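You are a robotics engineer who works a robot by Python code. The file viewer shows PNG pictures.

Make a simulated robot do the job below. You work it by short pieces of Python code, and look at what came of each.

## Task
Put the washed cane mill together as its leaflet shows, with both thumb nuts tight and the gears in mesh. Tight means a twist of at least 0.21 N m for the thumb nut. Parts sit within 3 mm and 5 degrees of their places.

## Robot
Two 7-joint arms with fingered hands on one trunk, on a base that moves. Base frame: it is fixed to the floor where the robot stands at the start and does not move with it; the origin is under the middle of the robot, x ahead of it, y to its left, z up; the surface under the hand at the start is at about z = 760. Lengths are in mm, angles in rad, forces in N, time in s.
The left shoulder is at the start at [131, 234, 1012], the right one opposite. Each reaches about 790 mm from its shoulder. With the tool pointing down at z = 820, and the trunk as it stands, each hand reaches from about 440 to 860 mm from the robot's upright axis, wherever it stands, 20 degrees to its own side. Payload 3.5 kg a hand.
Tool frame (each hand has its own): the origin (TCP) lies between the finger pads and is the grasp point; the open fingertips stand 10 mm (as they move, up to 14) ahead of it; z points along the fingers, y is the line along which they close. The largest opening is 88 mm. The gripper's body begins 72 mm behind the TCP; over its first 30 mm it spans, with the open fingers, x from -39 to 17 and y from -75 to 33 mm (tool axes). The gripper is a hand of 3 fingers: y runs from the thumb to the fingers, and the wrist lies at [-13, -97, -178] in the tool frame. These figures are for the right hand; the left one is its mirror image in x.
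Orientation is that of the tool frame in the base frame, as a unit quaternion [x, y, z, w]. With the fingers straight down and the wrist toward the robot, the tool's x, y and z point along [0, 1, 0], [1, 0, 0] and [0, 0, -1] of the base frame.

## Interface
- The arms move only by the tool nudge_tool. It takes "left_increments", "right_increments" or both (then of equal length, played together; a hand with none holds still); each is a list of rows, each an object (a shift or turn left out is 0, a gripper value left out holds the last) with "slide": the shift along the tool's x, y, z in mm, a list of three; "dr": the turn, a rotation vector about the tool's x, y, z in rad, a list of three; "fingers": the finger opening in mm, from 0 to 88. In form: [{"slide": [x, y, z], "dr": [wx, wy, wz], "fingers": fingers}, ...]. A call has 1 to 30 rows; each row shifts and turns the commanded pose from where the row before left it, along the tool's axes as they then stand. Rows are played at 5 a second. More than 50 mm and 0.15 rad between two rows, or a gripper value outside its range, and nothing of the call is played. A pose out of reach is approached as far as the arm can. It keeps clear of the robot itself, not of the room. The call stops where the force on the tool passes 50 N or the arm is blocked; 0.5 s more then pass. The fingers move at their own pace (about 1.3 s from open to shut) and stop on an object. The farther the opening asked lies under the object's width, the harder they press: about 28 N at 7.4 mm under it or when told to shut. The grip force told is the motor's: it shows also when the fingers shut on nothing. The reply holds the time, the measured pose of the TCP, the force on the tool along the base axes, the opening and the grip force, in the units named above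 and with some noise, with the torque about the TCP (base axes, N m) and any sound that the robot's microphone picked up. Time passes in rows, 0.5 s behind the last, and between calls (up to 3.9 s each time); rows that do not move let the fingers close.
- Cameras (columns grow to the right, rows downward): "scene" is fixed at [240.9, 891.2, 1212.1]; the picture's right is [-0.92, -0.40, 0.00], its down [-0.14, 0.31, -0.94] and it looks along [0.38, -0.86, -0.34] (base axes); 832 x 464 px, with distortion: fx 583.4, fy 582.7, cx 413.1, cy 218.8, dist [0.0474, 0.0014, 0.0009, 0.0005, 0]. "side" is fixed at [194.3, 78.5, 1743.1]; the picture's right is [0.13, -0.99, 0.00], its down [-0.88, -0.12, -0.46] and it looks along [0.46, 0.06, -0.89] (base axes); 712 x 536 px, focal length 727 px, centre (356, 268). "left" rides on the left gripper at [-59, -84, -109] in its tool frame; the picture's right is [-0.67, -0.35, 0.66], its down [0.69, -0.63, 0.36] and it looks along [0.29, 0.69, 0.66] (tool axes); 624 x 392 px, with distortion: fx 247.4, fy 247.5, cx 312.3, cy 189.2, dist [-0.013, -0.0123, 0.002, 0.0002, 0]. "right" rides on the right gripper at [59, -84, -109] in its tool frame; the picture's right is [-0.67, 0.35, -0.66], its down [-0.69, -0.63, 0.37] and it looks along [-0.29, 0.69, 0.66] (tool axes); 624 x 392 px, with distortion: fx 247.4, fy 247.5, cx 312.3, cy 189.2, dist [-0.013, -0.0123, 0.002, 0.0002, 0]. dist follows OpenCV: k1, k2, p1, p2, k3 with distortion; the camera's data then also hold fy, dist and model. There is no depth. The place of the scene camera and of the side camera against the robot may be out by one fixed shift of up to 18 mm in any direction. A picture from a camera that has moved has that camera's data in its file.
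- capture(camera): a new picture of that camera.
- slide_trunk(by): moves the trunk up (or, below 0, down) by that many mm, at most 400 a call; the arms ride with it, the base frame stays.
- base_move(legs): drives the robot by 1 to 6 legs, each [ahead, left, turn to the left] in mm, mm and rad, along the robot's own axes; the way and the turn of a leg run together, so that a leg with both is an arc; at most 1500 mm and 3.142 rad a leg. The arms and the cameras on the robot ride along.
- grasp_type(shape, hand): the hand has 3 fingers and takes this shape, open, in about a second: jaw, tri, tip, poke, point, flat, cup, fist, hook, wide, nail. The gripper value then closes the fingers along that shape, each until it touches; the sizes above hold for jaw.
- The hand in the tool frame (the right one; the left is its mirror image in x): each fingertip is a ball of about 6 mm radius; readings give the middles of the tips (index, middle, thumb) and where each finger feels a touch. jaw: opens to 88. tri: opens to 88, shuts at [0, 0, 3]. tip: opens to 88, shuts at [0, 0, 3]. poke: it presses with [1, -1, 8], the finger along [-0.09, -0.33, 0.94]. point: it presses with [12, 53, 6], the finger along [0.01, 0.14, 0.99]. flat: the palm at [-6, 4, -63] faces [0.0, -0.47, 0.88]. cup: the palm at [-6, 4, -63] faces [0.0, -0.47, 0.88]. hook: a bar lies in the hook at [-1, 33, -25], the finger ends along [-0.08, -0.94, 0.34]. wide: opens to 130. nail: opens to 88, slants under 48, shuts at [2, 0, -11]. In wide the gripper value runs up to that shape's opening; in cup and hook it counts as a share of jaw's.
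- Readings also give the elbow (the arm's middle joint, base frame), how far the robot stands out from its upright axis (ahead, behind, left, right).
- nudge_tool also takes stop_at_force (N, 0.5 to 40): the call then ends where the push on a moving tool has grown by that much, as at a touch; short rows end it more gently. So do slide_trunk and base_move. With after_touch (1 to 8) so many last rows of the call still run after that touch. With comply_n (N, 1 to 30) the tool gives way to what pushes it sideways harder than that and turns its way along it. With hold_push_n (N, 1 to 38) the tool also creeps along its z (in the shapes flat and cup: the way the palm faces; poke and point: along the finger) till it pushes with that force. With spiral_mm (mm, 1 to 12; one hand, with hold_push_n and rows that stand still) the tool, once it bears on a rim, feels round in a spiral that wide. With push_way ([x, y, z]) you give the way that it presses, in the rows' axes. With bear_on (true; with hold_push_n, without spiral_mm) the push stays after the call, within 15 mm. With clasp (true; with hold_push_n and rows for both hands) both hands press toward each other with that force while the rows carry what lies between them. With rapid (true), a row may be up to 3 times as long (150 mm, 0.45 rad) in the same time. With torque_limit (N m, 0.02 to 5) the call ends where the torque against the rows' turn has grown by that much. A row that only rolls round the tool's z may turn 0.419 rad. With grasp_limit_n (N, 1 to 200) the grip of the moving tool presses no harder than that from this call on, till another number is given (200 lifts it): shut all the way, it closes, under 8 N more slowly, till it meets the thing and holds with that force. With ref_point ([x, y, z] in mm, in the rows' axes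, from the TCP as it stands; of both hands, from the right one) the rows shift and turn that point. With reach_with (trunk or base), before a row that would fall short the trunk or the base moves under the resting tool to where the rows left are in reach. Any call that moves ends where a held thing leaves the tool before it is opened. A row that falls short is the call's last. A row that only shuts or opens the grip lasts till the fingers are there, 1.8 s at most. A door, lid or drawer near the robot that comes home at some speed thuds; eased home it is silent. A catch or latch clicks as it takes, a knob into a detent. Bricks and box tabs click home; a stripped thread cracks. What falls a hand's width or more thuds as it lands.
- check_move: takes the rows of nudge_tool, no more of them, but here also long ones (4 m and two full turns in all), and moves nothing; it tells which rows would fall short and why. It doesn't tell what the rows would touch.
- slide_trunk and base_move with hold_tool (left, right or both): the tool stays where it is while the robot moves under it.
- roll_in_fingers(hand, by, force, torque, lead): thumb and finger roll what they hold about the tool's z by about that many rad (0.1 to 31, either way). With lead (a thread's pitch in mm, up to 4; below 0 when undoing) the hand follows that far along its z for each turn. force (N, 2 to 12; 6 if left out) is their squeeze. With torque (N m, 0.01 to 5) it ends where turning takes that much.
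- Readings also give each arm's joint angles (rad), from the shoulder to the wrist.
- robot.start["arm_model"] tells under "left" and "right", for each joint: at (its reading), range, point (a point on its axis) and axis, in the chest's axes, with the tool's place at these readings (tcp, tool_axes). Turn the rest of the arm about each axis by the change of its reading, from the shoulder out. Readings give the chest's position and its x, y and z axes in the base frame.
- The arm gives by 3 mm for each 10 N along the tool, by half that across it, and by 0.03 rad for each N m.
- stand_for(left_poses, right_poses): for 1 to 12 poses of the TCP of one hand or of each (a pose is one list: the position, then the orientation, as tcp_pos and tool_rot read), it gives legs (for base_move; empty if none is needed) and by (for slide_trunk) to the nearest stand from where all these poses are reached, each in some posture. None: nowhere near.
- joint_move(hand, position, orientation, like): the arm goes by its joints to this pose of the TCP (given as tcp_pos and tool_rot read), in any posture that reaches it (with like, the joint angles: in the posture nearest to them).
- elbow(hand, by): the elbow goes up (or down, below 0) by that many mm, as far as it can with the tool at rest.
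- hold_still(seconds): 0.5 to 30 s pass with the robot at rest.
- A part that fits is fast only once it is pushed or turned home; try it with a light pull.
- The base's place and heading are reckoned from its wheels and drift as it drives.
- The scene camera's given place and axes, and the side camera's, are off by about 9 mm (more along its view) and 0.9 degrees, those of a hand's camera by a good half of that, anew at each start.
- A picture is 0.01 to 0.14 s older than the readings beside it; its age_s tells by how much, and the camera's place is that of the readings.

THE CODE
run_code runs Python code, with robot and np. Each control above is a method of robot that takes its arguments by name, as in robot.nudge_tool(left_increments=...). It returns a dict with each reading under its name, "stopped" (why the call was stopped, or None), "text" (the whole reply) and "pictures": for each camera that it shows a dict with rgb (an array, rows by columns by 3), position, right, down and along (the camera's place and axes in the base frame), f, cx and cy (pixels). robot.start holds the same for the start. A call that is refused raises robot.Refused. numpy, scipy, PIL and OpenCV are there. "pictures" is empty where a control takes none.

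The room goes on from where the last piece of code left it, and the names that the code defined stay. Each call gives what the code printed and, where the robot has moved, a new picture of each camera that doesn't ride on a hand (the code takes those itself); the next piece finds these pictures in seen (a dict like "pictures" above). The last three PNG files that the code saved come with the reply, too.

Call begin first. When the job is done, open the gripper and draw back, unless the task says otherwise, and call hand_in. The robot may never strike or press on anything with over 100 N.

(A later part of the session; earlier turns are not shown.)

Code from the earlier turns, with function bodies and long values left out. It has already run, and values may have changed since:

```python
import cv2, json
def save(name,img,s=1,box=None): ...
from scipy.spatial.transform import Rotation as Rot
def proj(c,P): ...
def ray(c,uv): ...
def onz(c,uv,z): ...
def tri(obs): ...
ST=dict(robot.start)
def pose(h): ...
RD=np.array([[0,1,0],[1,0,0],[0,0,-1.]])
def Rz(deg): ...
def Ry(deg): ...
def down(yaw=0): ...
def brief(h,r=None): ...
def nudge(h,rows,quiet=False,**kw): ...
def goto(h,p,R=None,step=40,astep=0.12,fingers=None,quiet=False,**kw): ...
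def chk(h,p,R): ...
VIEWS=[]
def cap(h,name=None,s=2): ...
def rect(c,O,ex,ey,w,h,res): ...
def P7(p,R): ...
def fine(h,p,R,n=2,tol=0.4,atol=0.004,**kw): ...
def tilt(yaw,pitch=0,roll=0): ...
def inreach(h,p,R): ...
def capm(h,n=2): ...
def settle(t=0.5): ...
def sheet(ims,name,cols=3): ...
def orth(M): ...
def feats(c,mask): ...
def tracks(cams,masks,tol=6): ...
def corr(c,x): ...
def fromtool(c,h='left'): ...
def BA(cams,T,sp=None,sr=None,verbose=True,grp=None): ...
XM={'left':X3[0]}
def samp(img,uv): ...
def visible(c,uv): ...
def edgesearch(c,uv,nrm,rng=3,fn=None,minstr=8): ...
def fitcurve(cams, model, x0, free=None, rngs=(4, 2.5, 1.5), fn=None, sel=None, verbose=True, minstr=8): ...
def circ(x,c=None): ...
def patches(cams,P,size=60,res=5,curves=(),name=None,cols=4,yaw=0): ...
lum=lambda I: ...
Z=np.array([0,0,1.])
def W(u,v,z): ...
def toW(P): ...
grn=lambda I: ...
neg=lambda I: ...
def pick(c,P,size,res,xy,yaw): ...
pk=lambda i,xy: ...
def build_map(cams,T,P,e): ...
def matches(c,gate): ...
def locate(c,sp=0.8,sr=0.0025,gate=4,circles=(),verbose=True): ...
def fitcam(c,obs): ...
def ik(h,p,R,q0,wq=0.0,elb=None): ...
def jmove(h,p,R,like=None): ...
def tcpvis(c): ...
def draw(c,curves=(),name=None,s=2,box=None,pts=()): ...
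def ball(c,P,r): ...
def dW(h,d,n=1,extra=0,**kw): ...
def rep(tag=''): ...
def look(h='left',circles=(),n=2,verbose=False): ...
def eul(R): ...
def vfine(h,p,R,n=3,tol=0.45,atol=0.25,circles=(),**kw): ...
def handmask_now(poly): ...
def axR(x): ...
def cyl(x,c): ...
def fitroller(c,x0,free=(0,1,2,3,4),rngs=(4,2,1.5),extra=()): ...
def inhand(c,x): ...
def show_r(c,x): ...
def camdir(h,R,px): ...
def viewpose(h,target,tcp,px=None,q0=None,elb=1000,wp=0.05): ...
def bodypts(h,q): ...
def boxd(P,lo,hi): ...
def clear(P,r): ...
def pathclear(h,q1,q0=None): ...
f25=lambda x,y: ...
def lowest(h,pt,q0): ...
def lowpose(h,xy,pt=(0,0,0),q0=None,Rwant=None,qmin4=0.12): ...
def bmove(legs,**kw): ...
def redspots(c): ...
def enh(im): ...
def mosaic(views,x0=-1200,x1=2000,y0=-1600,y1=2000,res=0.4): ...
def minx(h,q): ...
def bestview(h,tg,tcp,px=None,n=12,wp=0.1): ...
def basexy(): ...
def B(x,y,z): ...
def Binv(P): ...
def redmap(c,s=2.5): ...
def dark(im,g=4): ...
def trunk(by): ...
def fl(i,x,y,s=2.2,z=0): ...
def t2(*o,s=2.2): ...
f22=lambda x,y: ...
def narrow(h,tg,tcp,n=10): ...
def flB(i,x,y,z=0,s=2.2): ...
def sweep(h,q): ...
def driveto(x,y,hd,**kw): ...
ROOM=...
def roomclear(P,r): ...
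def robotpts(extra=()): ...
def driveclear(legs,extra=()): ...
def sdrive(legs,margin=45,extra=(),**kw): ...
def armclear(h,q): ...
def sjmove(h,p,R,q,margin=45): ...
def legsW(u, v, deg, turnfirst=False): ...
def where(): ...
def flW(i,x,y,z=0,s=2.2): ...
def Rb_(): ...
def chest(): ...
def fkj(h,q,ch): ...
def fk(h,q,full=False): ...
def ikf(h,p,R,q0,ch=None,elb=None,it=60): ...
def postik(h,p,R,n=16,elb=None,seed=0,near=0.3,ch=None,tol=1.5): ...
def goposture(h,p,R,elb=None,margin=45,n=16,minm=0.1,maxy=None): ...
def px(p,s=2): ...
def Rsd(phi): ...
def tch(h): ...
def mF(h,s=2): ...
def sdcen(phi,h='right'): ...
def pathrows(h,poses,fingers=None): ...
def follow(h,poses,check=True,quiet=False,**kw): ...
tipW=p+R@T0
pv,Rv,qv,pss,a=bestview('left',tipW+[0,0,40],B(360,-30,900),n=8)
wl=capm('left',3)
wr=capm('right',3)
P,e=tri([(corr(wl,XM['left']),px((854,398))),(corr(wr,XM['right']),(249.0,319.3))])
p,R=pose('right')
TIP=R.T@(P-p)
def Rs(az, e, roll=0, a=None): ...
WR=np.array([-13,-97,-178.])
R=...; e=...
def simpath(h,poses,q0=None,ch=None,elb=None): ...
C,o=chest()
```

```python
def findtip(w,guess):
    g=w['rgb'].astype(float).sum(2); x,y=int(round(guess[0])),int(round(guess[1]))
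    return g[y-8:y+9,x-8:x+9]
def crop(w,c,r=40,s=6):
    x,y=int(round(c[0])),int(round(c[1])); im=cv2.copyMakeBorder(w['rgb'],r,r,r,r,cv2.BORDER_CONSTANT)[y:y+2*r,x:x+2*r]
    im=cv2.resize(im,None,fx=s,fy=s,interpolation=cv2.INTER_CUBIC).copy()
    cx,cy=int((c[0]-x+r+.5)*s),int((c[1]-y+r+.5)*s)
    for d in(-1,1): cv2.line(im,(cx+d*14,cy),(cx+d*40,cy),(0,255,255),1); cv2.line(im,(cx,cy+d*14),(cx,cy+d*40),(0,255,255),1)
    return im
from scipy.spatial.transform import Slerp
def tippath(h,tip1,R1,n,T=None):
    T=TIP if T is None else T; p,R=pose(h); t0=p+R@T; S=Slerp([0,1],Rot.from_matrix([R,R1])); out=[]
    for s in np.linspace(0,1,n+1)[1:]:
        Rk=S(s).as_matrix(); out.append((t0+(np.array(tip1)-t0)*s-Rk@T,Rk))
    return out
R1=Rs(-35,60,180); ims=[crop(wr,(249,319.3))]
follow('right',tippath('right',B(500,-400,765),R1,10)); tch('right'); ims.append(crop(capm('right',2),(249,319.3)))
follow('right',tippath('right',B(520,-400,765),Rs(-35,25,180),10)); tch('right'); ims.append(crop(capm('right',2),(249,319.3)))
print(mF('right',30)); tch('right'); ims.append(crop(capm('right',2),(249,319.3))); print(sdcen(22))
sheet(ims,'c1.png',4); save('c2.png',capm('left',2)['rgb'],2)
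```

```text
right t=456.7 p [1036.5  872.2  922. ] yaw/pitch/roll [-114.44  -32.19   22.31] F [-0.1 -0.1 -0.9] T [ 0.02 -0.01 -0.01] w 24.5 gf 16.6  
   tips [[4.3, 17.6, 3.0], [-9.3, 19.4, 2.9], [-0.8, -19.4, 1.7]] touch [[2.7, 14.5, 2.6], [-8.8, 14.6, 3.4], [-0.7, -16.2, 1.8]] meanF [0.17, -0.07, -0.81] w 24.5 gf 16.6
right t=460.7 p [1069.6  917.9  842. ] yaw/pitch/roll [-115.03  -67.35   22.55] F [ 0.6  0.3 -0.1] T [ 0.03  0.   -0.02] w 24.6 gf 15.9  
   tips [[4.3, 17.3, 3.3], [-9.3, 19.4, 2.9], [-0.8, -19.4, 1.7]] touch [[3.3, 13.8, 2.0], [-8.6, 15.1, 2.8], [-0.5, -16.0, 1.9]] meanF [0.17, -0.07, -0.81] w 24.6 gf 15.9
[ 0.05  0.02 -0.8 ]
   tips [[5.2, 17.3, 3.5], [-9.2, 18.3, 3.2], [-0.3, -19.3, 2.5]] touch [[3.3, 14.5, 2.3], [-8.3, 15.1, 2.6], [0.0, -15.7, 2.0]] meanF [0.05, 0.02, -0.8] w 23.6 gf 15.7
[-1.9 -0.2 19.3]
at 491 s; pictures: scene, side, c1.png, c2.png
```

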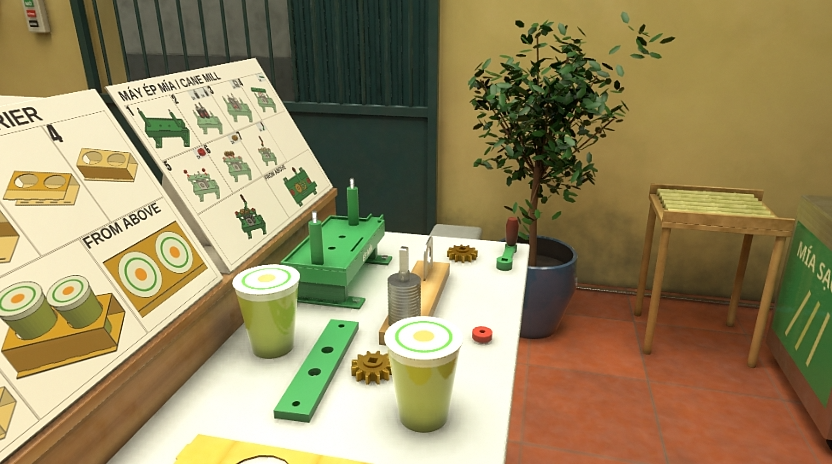

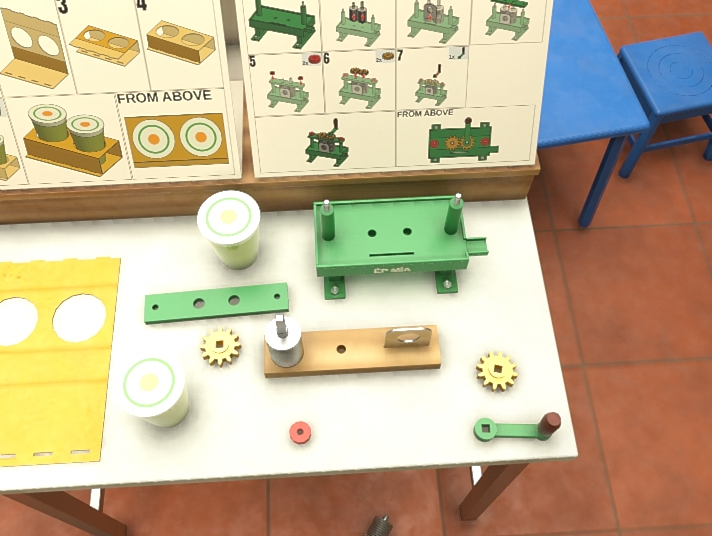

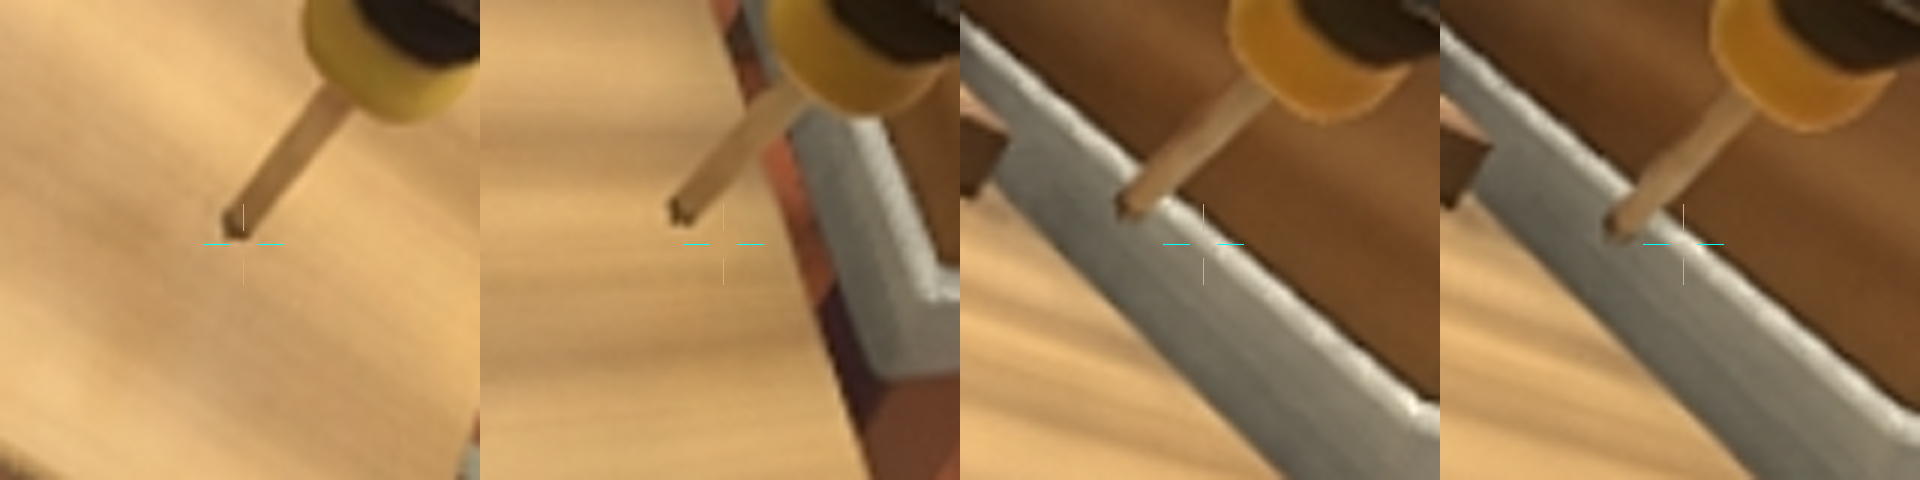

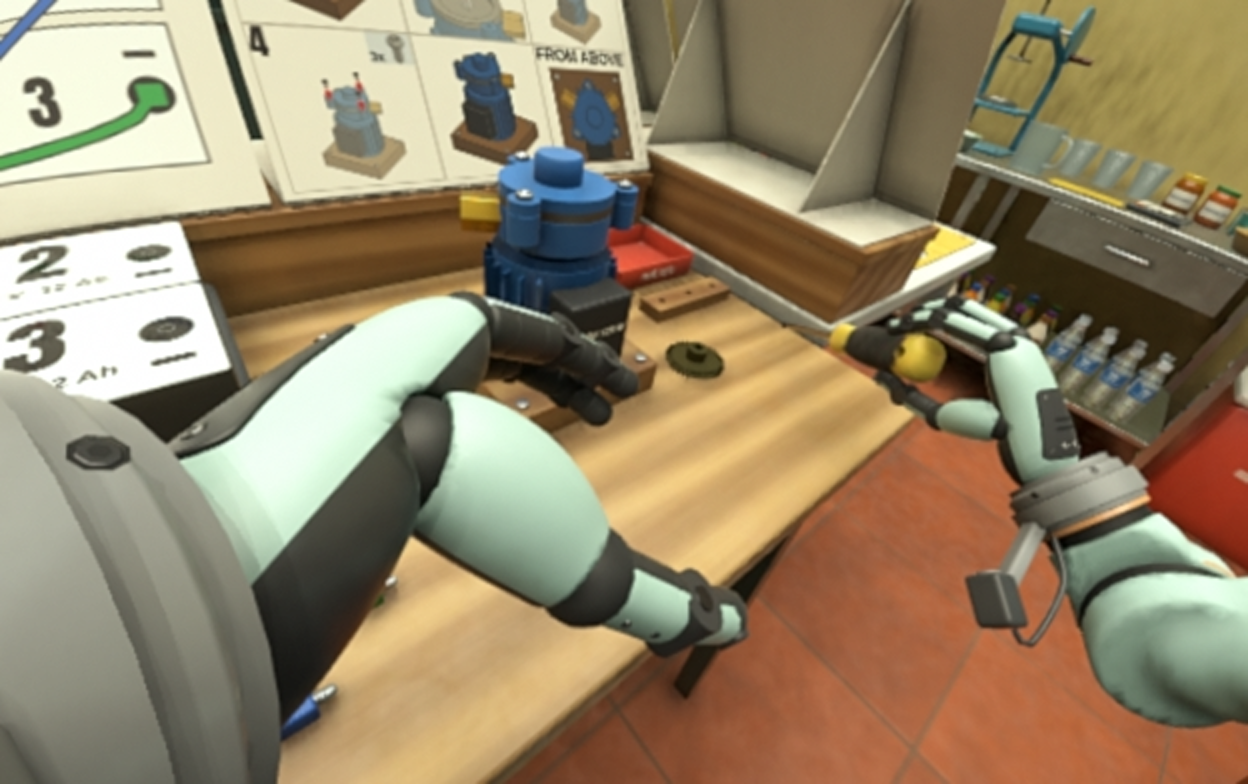

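```python
Rv0=Rs(-35,88,180)
follow('right',tippath('right',B(470,-360,760),Rv0,14)); tch('right')
a0=capm('right',3); print(mF('right',30)); a1=capm('right',3); tch('right')
sheet([cv2.resize(w['rgb'][170:330,220:360],None,fx=6,fy=6,interpolation=cv2.INTER_CUBIC) for w in(a0,a1)],'c1.png',2)
r=dW('right',(0,0,-30),n=20,stop_at_force=1.5); f=mF('right',1); p,R=pose('right'); print(f,Binv(p+R@TIP)); tch('right')
a2=capm('right',3); l2=capm('left',3)
dW('right',(0,0,12),n=2,extra=1); a3=capm('right',3)
sheet([crop(w,(249,319.3)) for w in(a0,a1,a2,a3)],'c2.png',4)
```

```text
right t=494.4 p [1033.   834.   941.3] yaw/pitch/roll [-114.26   -3.85   21.81] F [-0.4  0.3 -1.5] T [ 0.   -0.02 -0.03] w 23.2 gf 16.2  
   tips [[4.3, 17.4, 2.8], [-7.8, 18.6, 2.3], [-0.8, -19.5, 2.8]] touch [[2.4, 13.7, 2.4], [-8.1, 14.6, 3.2], [-1.2, -15.7, 2.7]] meanF [0.05, 0.02, -0.8] w 23.2 gf 16.2
[-0.02  0.01 -0.79]
   tips [[4.5, 17.6, 3.8], [-9.3, 18.8, 3.3], [1.0, -18.2, 2.2]] touch [[3.8, 14.4, 1.7], [-8.8, 15.8, 2.9], [0.1, -15.0, 2.6]] meanF [-0.02, 0.01, -0.79] w 24.5 gf 16.5
right t=528.6 p [1032.7  832.8  915. ] yaw/pitch/roll [-114.41   -4.07   21.75] F [-0.5 -0.2  0.8] T [-0.03  0.06 -0.02] w 24.4 gf 15.9 STOP: stopped in row 18 (right hand): the force on the tool changed by as much as was asked; the commanded pose now lies on the row's line, as far along as the tool got
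[-0.42 -0.12 -0.27] [ 468.21 -360.93  733.78]
   tips [[4.5, 17.6, 3.8], [-9.2, 20.0, 3.2], [-0.4, -18.2, 2.8]] touch [[4.3, 15.2, 2.0], [-8.7, 15.7, 2.3], [-0.5, -15.1, 2.1]] meanF [-0.42, -0.12, -0.27] w 24.2 gf 15.7
right t=530.5 p [1032.8  832.4  926.1] yaw/pitch/roll [-114.41   -4.07   21.75] F [ 0.1 -0.2 -0.3] T [0.03 0.04 0.  ] w 24.2 gf 15.7
at 530 s; pictures: scene, side, c1.png, c2.png
```

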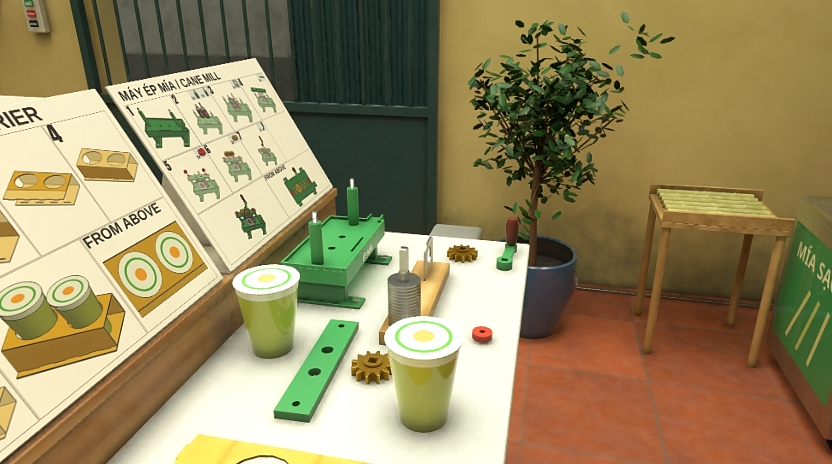

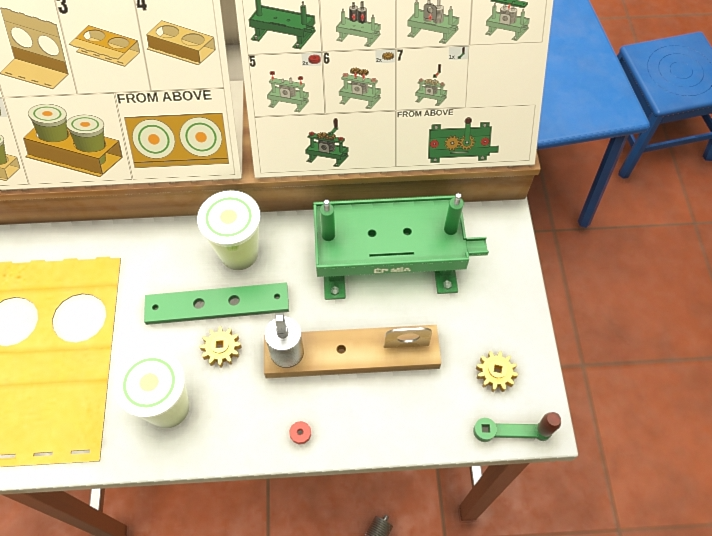

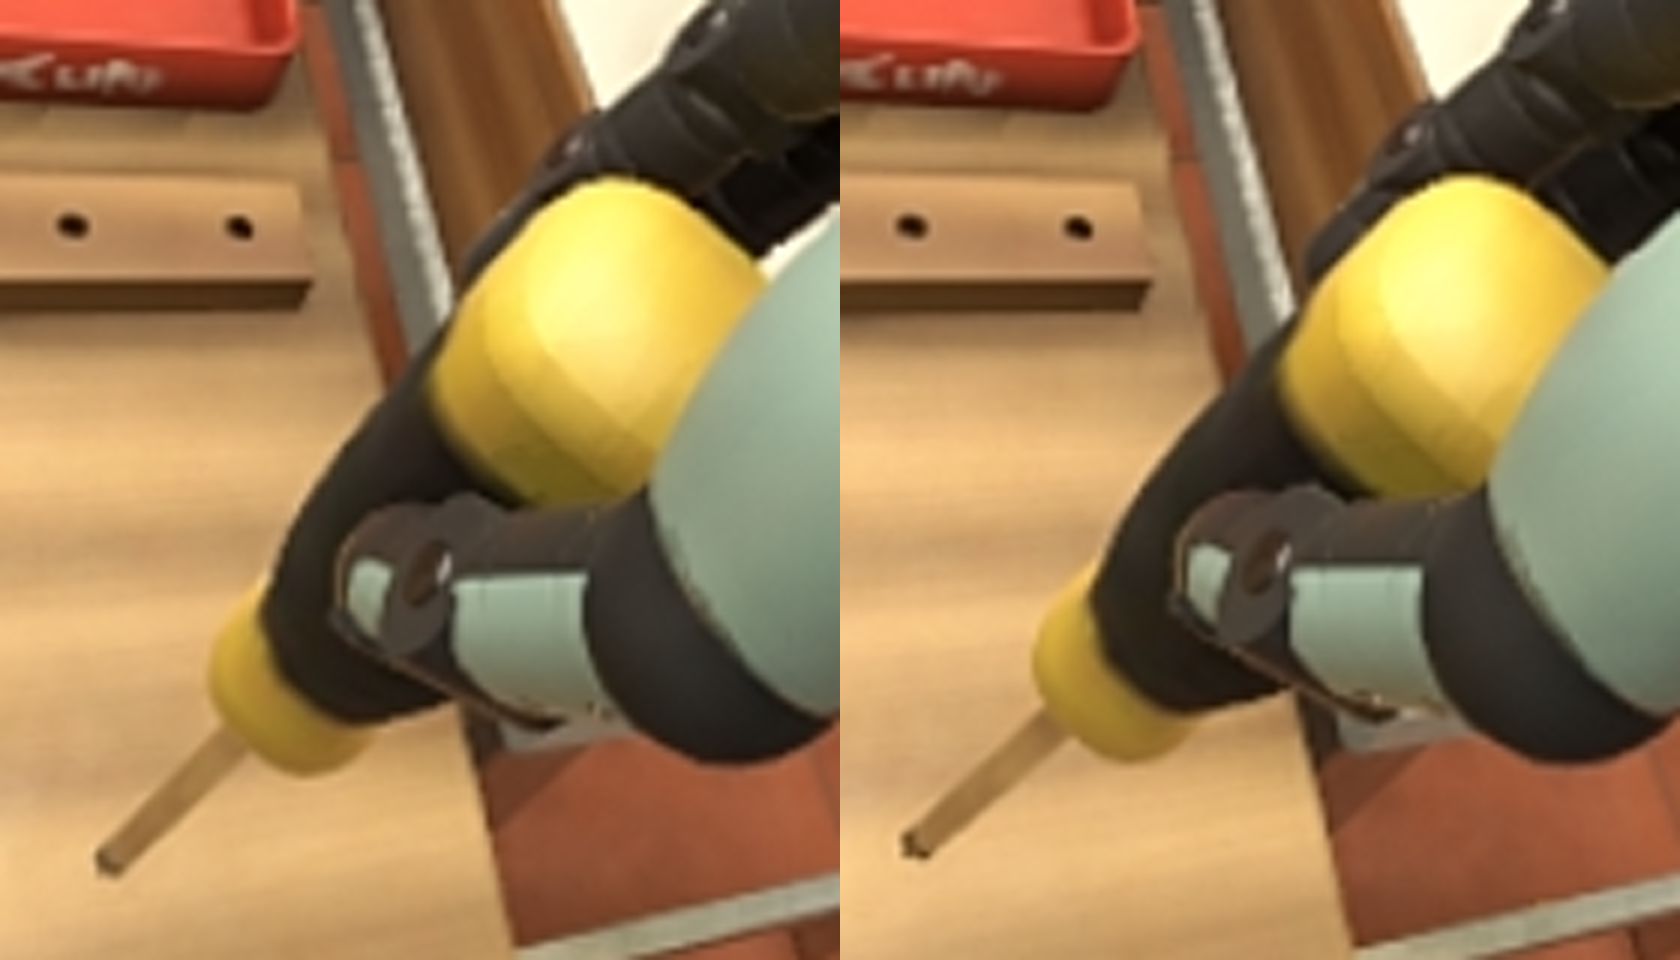

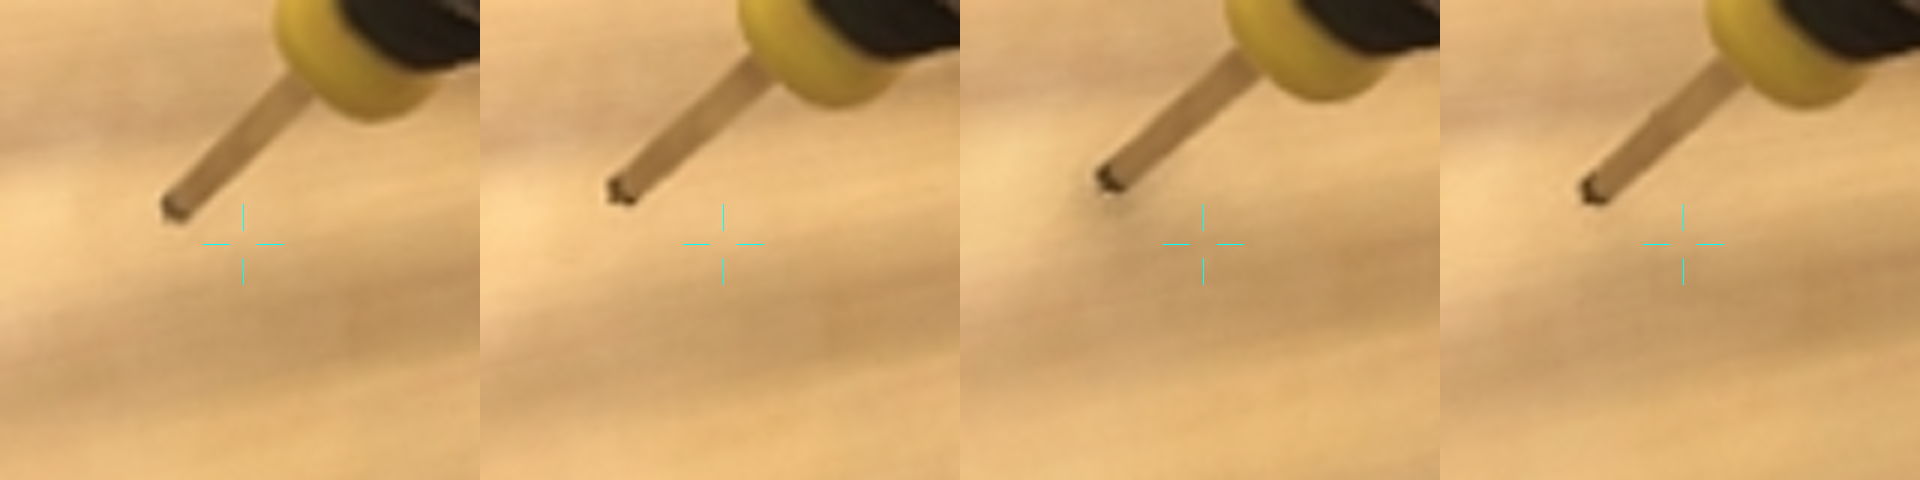

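```python
LSD=176.
def tipfrom(pxy,h='right',L=None):
    L=LSD if L is None else L
    c=corr(VIEWS[-1] if VIEWS[-1]['cam']==h else capm(h,1),XM[h]); p,R=c['tool']; o=R.T@(c['position']-p); d=R.T@ray(c,pxy); g=np.array([-1,0,2.5])
    b=d@(o-g); t=-b+np.sqrt(b*b-((o-g)@(o-g)-(L-2.5)**2)); return o+t*d
def darktip(w,guess,r=14):
    g=cv2.GaussianBlur(w['rgb'].astype(np.float32).sum(2),(0,0),1.0); bg=cv2.medianBlur(w['rgb'],11).astype(np.float32).sum(2)
    x,y=int(round(guess[0])),int(round(guess[1])); s=(g/(bg+1))[y-r:y+r+1,x-r:x+r+1]; j,i=np.unravel_index(s.argmin(),s.shape)
    ww=np.clip((s.min()+0.15-s),0,None); yy,xx=np.mgrid[:2*r+1,:2*r+1]; ww=ww*(np.hypot(xx-i,yy-j)<3.5)
    return np.array([x-r+(ww*xx).sum()/ww.sum(),y-r+(ww*yy).sum()/ww.sum()])
tp=darktip(a3,(234,310)); TIP=tipfrom(tp); print(tp,TIP)
Rb=basexy()[1]; Rup=Rb@Rz(-35)@RD
p,R=pose('right'); follow('right',[(B(460,-350,739+176+10),Rup)])
ims=[]
for k in range(4):
    w=capm('right',2); tp=darktip(w,tp,r=22); TIP=tipfrom(tp); print(tp,TIP,sdcen(0)); tch('right')
    ims.append(cv2.resize(w['rgb'][170:330,190:360],None,fx=3,fy=3,interpolation=cv2.INTER_CUBIC))
    if k<3: mF('right',30)
sheet(ims,'c1.png',4)
```

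```text
[234.02 310.6 ] [-49.66  -9.46 168.77]
right t=531.6 p [1039.2  839.9  925.4] yaw/pitch/roll [-114.24   -0.18    0.27] F [ 0.9 -0.2  0. ] T [0.01 0.02 0.04] w 24.2 gf 15.9  
[228.66 306.73] [-40.18  -7.41 171.35] [-5.5  0.7 19.6]
   tips [[4.5, 17.6, 3.8], [-9.2, 20.0, 3.2], [-0.4, -18.2, 2.8]] touch [[4.1, 15.6, 2.2], [-9.0, 15.5, 2.7], [-0.7, -15.0, 2.3]] meanF [-0.42, -0.12, -0.27] w 24.2 gf 15.9
[226.32 306.2 ] [-37.57  -8.31 171.9 ] [-4.   0.1 19.5]
   tips [[4.5, 17.6, 3.8], [-8.9, 18.9, 3.1], [0.1, -19.0, 2.4]] touch [[4.0, 14.1, 1.9], [-9.2, 16.4, 2.9], [-0.1, -15.2, 2.6]] meanF [0.01, 0.02, -0.83] w 24.5 gf 15.6
[223.9  304.02] [-34.27  -7.73 172.61] [-4.   0.1 19.5]
   tips [[4.5, 17.6, 3.8], [-8.9, 18.9, 3.1], [0.1, -19.0, 2.4]] touch [[3.6, 13.2, 3.1], [-7.7, 16.3, 3.0], [-1.0, -14.2, 2.7]] meanF [0.01, 0.02, -0.81] w 25.6 gf 15.9
[223.69 303.66] [-33.78  -7.59 172.71] [-6.  -0.4 19.5]
   tips [[4.6, 16.0, 3.2], [-8.9, 18.9, 3.1], [0.1, -19.0, 2.4]] touch [[4.3, 13.8, 2.0], [-8.0, 16.0, 3.0], [-0.7, -14.3, 2.4]] meanF [0.02, 0.01, -0.87] w 24.8 gf 15.9
at 622 s; pictures: scene, side
```

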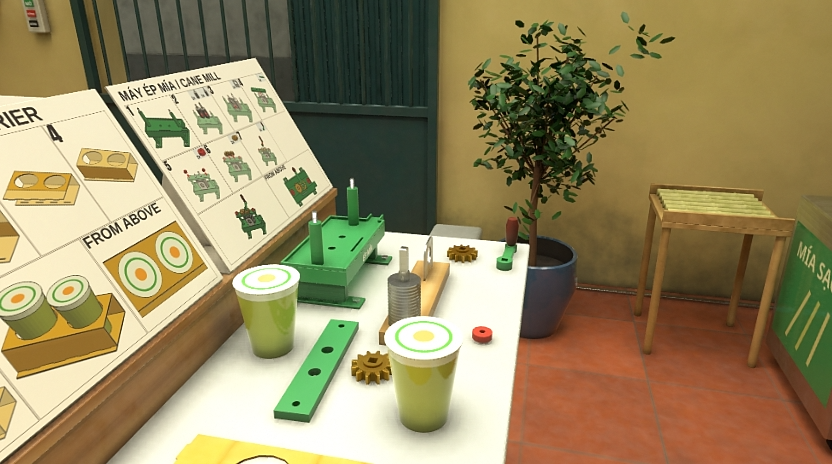

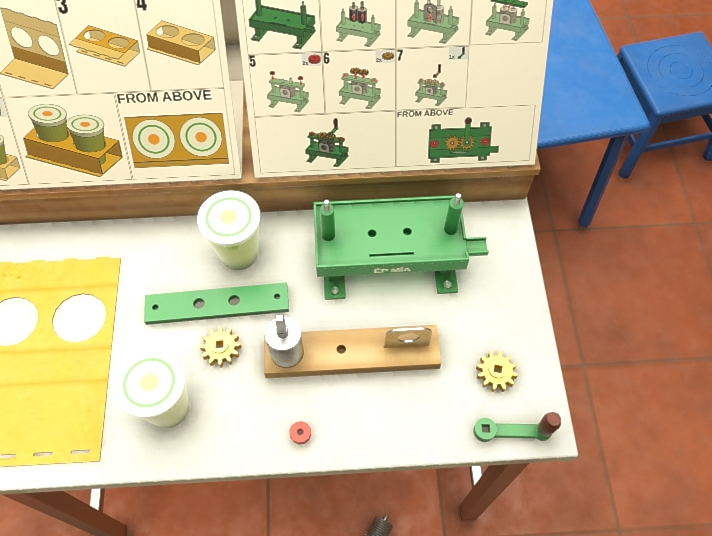

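```python
sheet(ims,'c3.png',4)
w=capm('left',3); save('c4.png',w['rgb'],5,box=(380,40,560,220))
```

```text
at 622 s; pictures: c4.png
```

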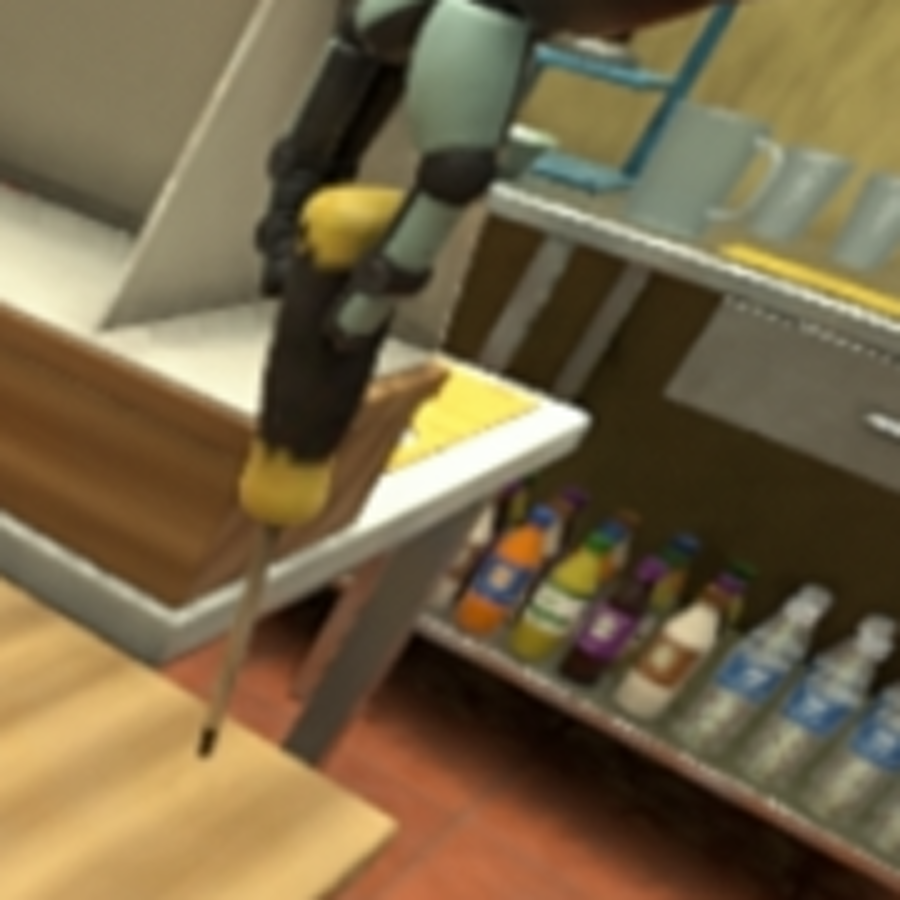

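```python
for k in range(2):
    mF('right',30); w=capm('right',2); tp=darktip(w,tp,r=12); TIP=tipfrom(tp); print(tp,TIP,sdcen(0)); tch('right')
    ims.append(cv2.resize(w['rgb'][170:330,190:360],None,fx=3,fy=3,interpolation=cv2.INTER_CUBIC))
sheet(ims,'c3.png',3)
```

```text
[223.61 301.17] [-32.3   -5.58 173.06] [-4.8 -0.2 19.2]
   tips [[5.3, 16.1, 1.7], [-9.4, 18.4, 2.8], [-0.7, -18.9, 2.7]] touch [[3.1, 13.8, 1.8], [-9.1, 15.2, 2.7], [-1.7, -14.4, 2.5]] meanF [-0.01, 0.0, -0.79] w 23.8 gf 16.0
[222.86 301.79] [-31.99  -6.48 173.09] [-5.  -0.2 19.9]
   tips [[4.8, 17.1, 2.8], [-8.8, 19.3, 3.0], [0.7, -19.2, 1.9]] touch [[3.4, 14.1, 2.5], [-7.8, 15.8, 3.4], [-1.0, -14.9, 2.5]] meanF [0.02, -0.02, -0.83] w 23.8 gf 15.5
at 682 s; pictures: scene, side, c3.png
```

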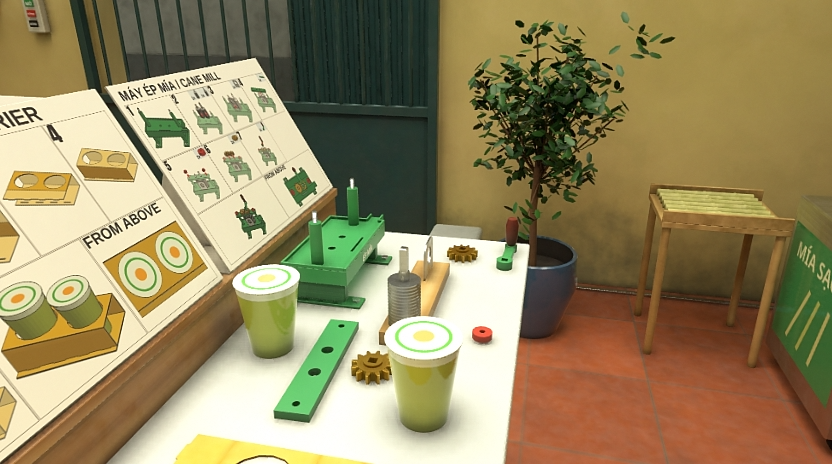

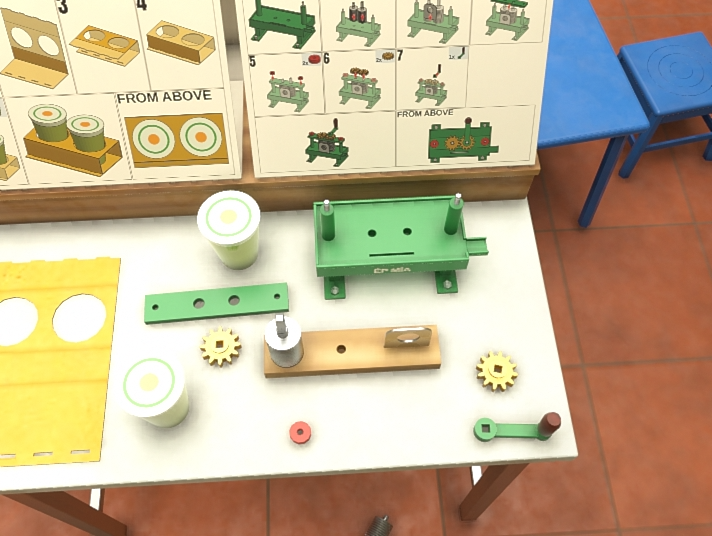

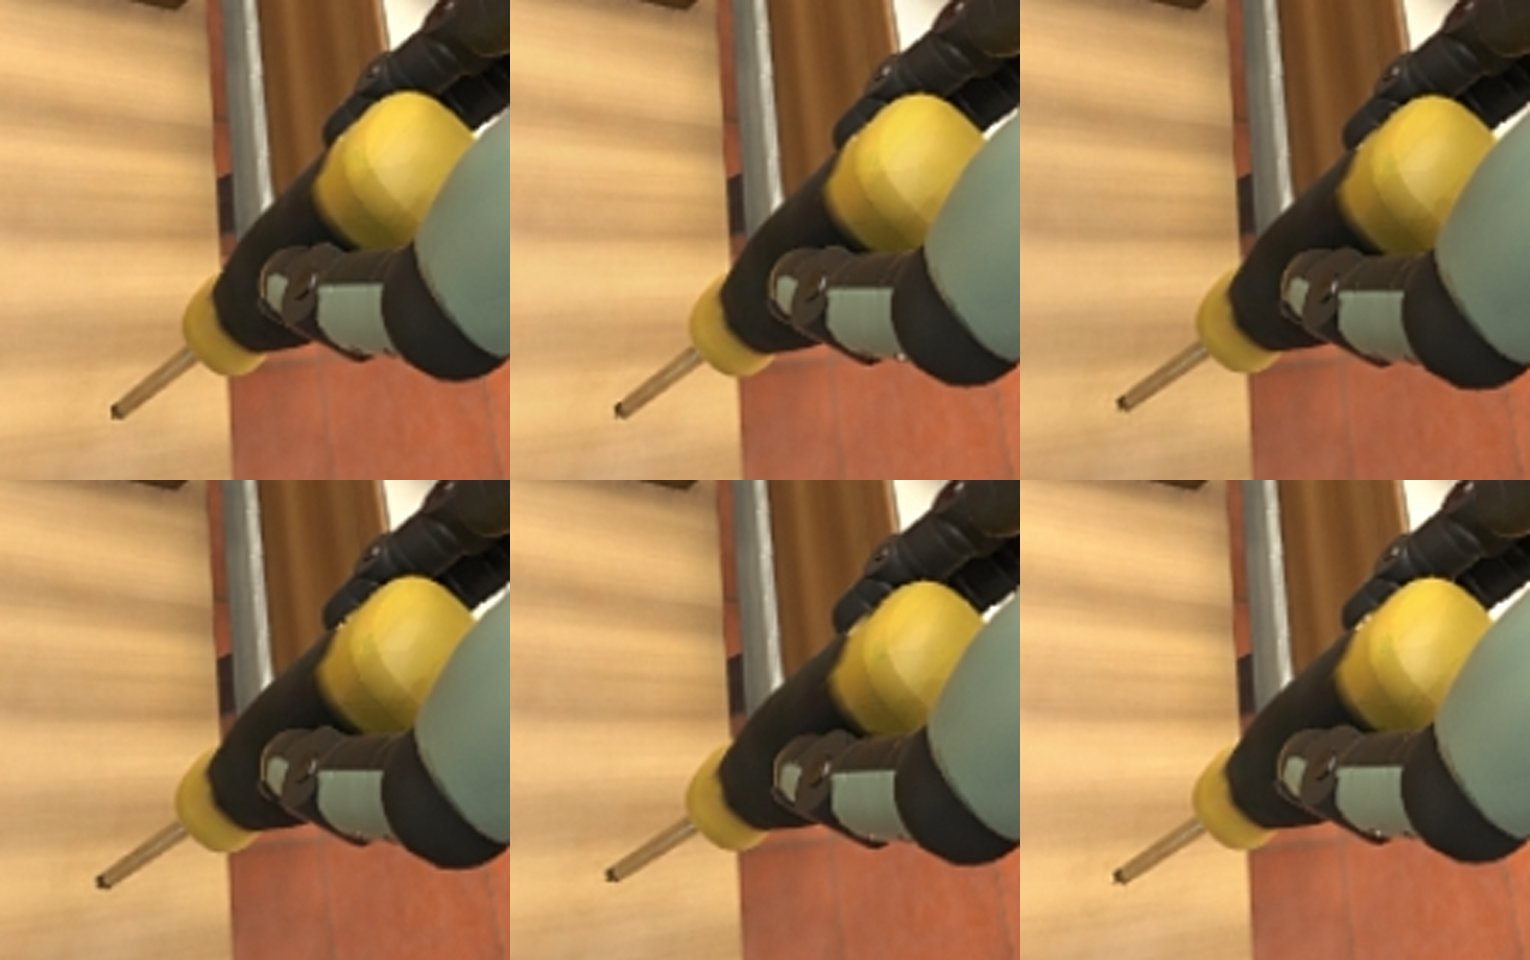

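```python
def sdpts():
    p,R=pose('right'); return [(p+R@TIP*s,r) for s,r in((1,5),(.7,5),(.35,16))]
Rb=basexy()[1]
follow('right',[(B(440,-320,1010),Rup),(B(400,-190,1090),Rb@Rz(-10)@RD)][:1])
pl,Rl=pose('left'); follow('left',[(B(400,130,1000),Rl)])
follow('right',[(B(400,-190,1080),Rb@Rz(-10)@RD)])
RLc=Rb@Rz(20)@RD; print(inreach('left',B(400,170,1020),RLc))
print(ST['stands out'],Binv(ST['left_elbow']),Binv(ST['right_elbow']),ST['left_joint angles'],ST['right_joint angles'])
print(driveclear([[0,875,0]],sdpts()),driveclear([[0,875,0],[700,0,0]],sdpts()))
```

```text
right t=682.6 p [1064.7  861.8 1009.1] yaw/pitch/roll [-114.24   -0.02   -0.11] F [-0.6  0.6 -1.4] T [ 0.03 -0.02 -0.04] w 23.8 gf 15.8  
left t=684.6 p [1499.1  985.6 1000.2] yaw/pitch/roll [-96.56  -0.28 -54.35] F [ 0.   0.4 -0.4] T [ 0.01 -0.01  0.03] w 69.4 gf 0.0  
right t=686.5 p [1184.3  925.1 1083.8] yaw/pitch/roll [-89.54  -0.12   0.11] F [ 0.3  0.1 -0.4] T [ 0.02 -0.01  0.  ] w 24.7 gf 15.9  
NOT [1539.27  993.19 1020.  ] left hand would fall short: row 5, 6 (row 5: joint 3, 7 at its end (1 is at the shoulder); short by 10.0 mm and 0.192 rad; another posture of the arm reaches the last pose; with reach_with the robot looks for a place from which the rows are in reach)
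False
[470.0, 259.0, 512.0, 351.0] [ 261.88  437.25 1333.4 ] [ 133.06 -286.   1051.5 ] [1.372, 1.044, -2.194, 1.813, -1.616, -0.555, -1.89] [0.305, 0.209, -0.209, 2.297, 0.99, -2.536, 1.496]
(100, 'benchlegFL', 0, array([210.,   0.,  40.])) (75, 'benchstuff', 1, array([ 130., -286., 1052.]))
at 686 s; pictures: scene, side
```

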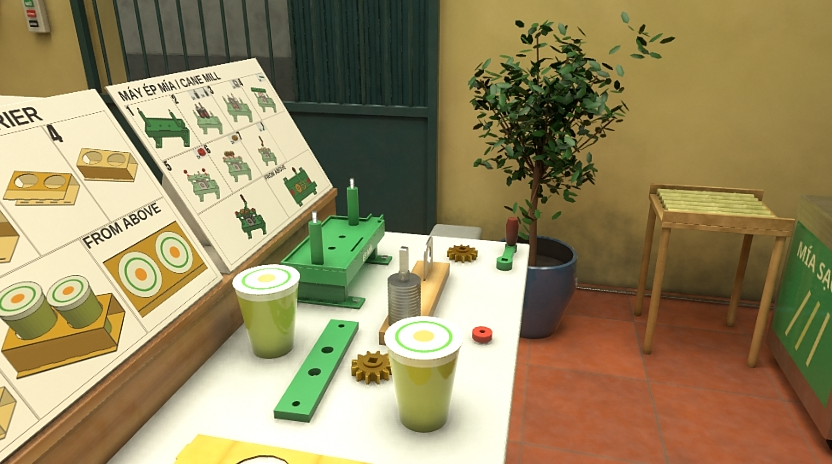

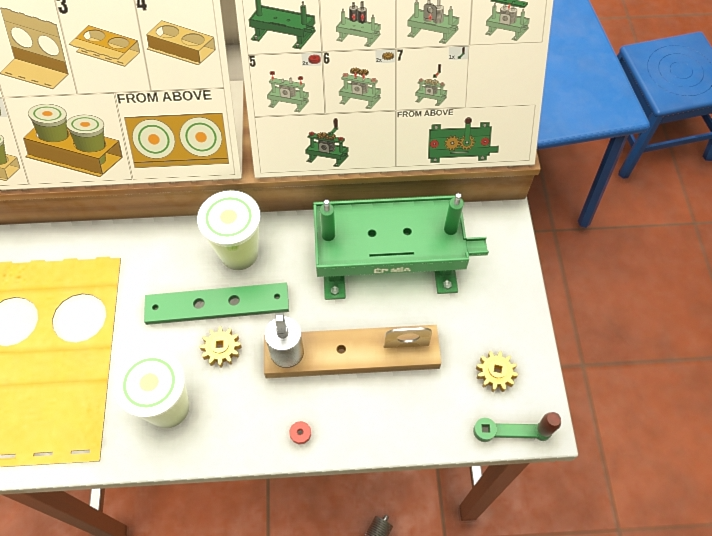

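```python
qn=np.array([0.25,0.15,-0.1,1.95,0.7,-1.6,0.4]); pn,Rn=fk('left',qn); print(Binv(pn),(Rb.T@Rn).round(2))
sjmove('left',pn,orth(Rn),qn,margin=30); print(ST['stands out'])
if ST['stands out'][2]<380:
    sdrive([[0,875,0]],margin=25,extra=sdpts()); where(); tch('right')
a=capm('right',2); b=capm('left',1); sheet([enh(a['rgb']),enh(b['rgb'])],'c1.png',2)
```

```text
[ 477.95  179.54 1018.65] [[ 0.31  0.94  0.18]
 [ 0.95 -0.31 -0.01]
 [ 0.05  0.17 -0.98]]
arm clearance (np.float64(60.23767943018163), 'benchstuff')
left t=689.4 p [1562.5  918.6 1017.6] yaw/pitch/roll [-97.59  -9.72   2.61] F [-0.1  0.2  0.7] T [ 0.02 -0.02 -0.02] w 69.2 gf 0.1  
   q [0.246, 0.199, -0.134, 1.969, 0.716, -1.593, 0.45] elbow [1606.4, 1298.2, 1044.7]
[536.0, 259.0, 350.0, 355.0]
clearance (100, 'benchitems', 0, array([ 526.,  162., 1030.]))
base [2173.3, 1526.9, -1.371] stop None [536.0, 260.0, 351.0, 354.0]
base uv [1667. 1142.] hd -88.9
   tips [[4.8, 17.1, 2.8], [-8.8, 19.3, 3.0], [-0.5, -18.0, 1.3]] touch [[4.6, 14.3, 2.6], [-8.7, 16.3, 2.9], [-1.1, -15.3, 1.9]] meanF [0.02, -0.02, -0.83] w 24.7 gf 16.3
at 694 s; pictures: scene, side, c1.png
```

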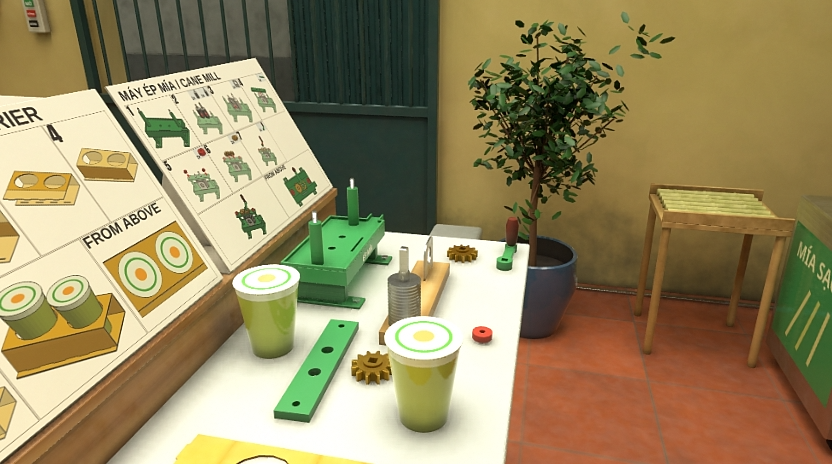

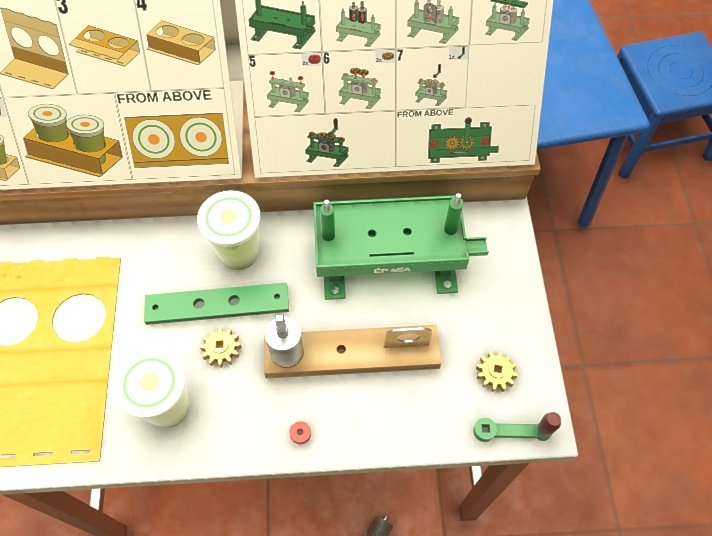

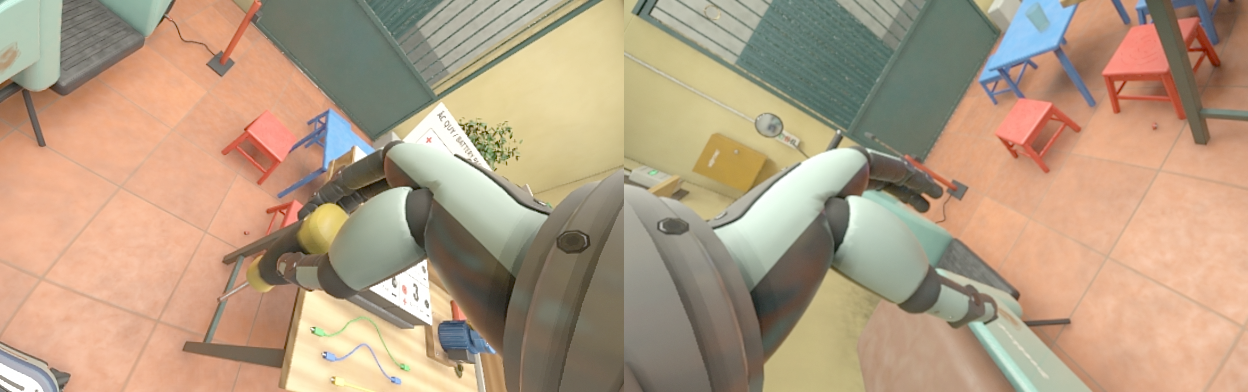

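```python
ca=corr(a,XM['right']); cb=corr(b,XM['left'])
for nm,c,pp,z in[('nut',ca,(246,233),16),('nutL',cb,(1155-624,126),16),('legFR',ca,(223,262),0),('legFR L',cb,(1202-624,143),0),('legFL',ca,(183,349),0),('stand',ca,(44,145),0),('standL',cb,(1070-624,322),0),('benchcorner',ca,(281,390),739),('benchedge',ca,(299,290),739),('stool2 foot',ca,(261,183),0),('stool2 foot b',ca,(222,154),0),('stool1 footL',cb,(1108-624,112),0),('stool1 footL2',cb,(1183-624,119),0)]:
    print(nm,toW(onz(c,pp,z)).round(0))
```

```text
nut [1167.  204.   16.]
nutL [1162.  200.   16.]
legFR [1202.  388.    0.]
legFR L [1200.  374.    0.]
legFL [1187.  756.    0.]
stand [2038.  339.    0.]
standL [2038.  345.    0.]
benchcorner [1220.  799.  739.]
benchedge [1240.  626.  739.]
stool2 foot [1216. -142.    0.]
stool2 foot b [1500. -142.    0.]
stool1 footL [1102.  -44.    0.]
stool1 footL2 [1107.  272.    0.]
at 694 s; pictures: none, as the robot has not moved
```

```python
ROOM['bench']=((300,330,660),(1245,805,740)); ROOM['benchstuff']=((300,170,700),(1245,480,1130)); ROOM['benchitems']=((480,380,700),(1245,620,915))
ROOM['benchlegFR']=((1155,335,0),(1205,390,700)); ROOM['stool1']=((820,-45,0),(1110,275,265)); ROOM['stool2']=((1210,-430,0),(1505,-138,265))
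L=legsW(1665,660,-90); print(L); sdrive(L,margin=30,extra=sdpts()); where()
def clr(extra=()): return min((round(roomclear(P,r)[0]),roomclear(P,r)[1]) for P,r in robotpts(extra))
for k in range(4):
    by=max(-110,ST['trunk travel left (down, up)'][0])
    if by>-3: break
    trunk(by); c_=clr(sdpts()); print(c_,ST['stands out'],Binv(ST['right_elbow']).round(0))
    if c_[0]<25 or ST['stopped']: break
tch('right'); print(ST['right_joint angles'],ST['left_joint angles'])
```

```text
[[np.float64(482.35725596546854), np.float64(-11.00974704109426), 0], [0, 0, np.float64(-0.019231231351496625)]]
clearance (78, 'benchstuff', 1, array([ 133., -292., 1052.]))
base [2261.2, 1033.3, -1.393] stop None [535.0, 265.0, 350.0, 355.0]
base uv [1665.  641.] hd -90.2
trunk None [-289.0, 165.0] [  -8.79    0.26 1216.2 ] [474.95 179.02 908.8 ] [ 398.86 -191.26  974.1 ]
(52, 'scooter') [536.0, 265.0, 380.0, 354.0] [ 140. -292.  938.]
trunk None [-179.0, 275.0] [  29.17    1.77 1099.7 ] [474.81 179.96 799.8 ] [ 400.05 -190.86  863.6 ]
(6, 'scooter') [536.0, 265.0, 406.0, 300.0] [ 153. -239.  802.]
   tips [[4.4, 16.1, 2.8], [-8.8, 19.3, 3.0], [-0.4, -19.1, 3.3]] touch [[3.7, 14.0, 1.7], [-7.8, 16.2, 3.0], [0.0, -14.8, 2.6]] meanF [0.02, -0.02, -0.83] w 23.6 gf 16.1
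[0.384, 0.031, -0.124, 2.517, 1.091, -2.882, 1.571] [0.321, 0.382, -0.195, 2.222, 0.784, -1.688, 0.686]
at 702 s; pictures: scene, side
```

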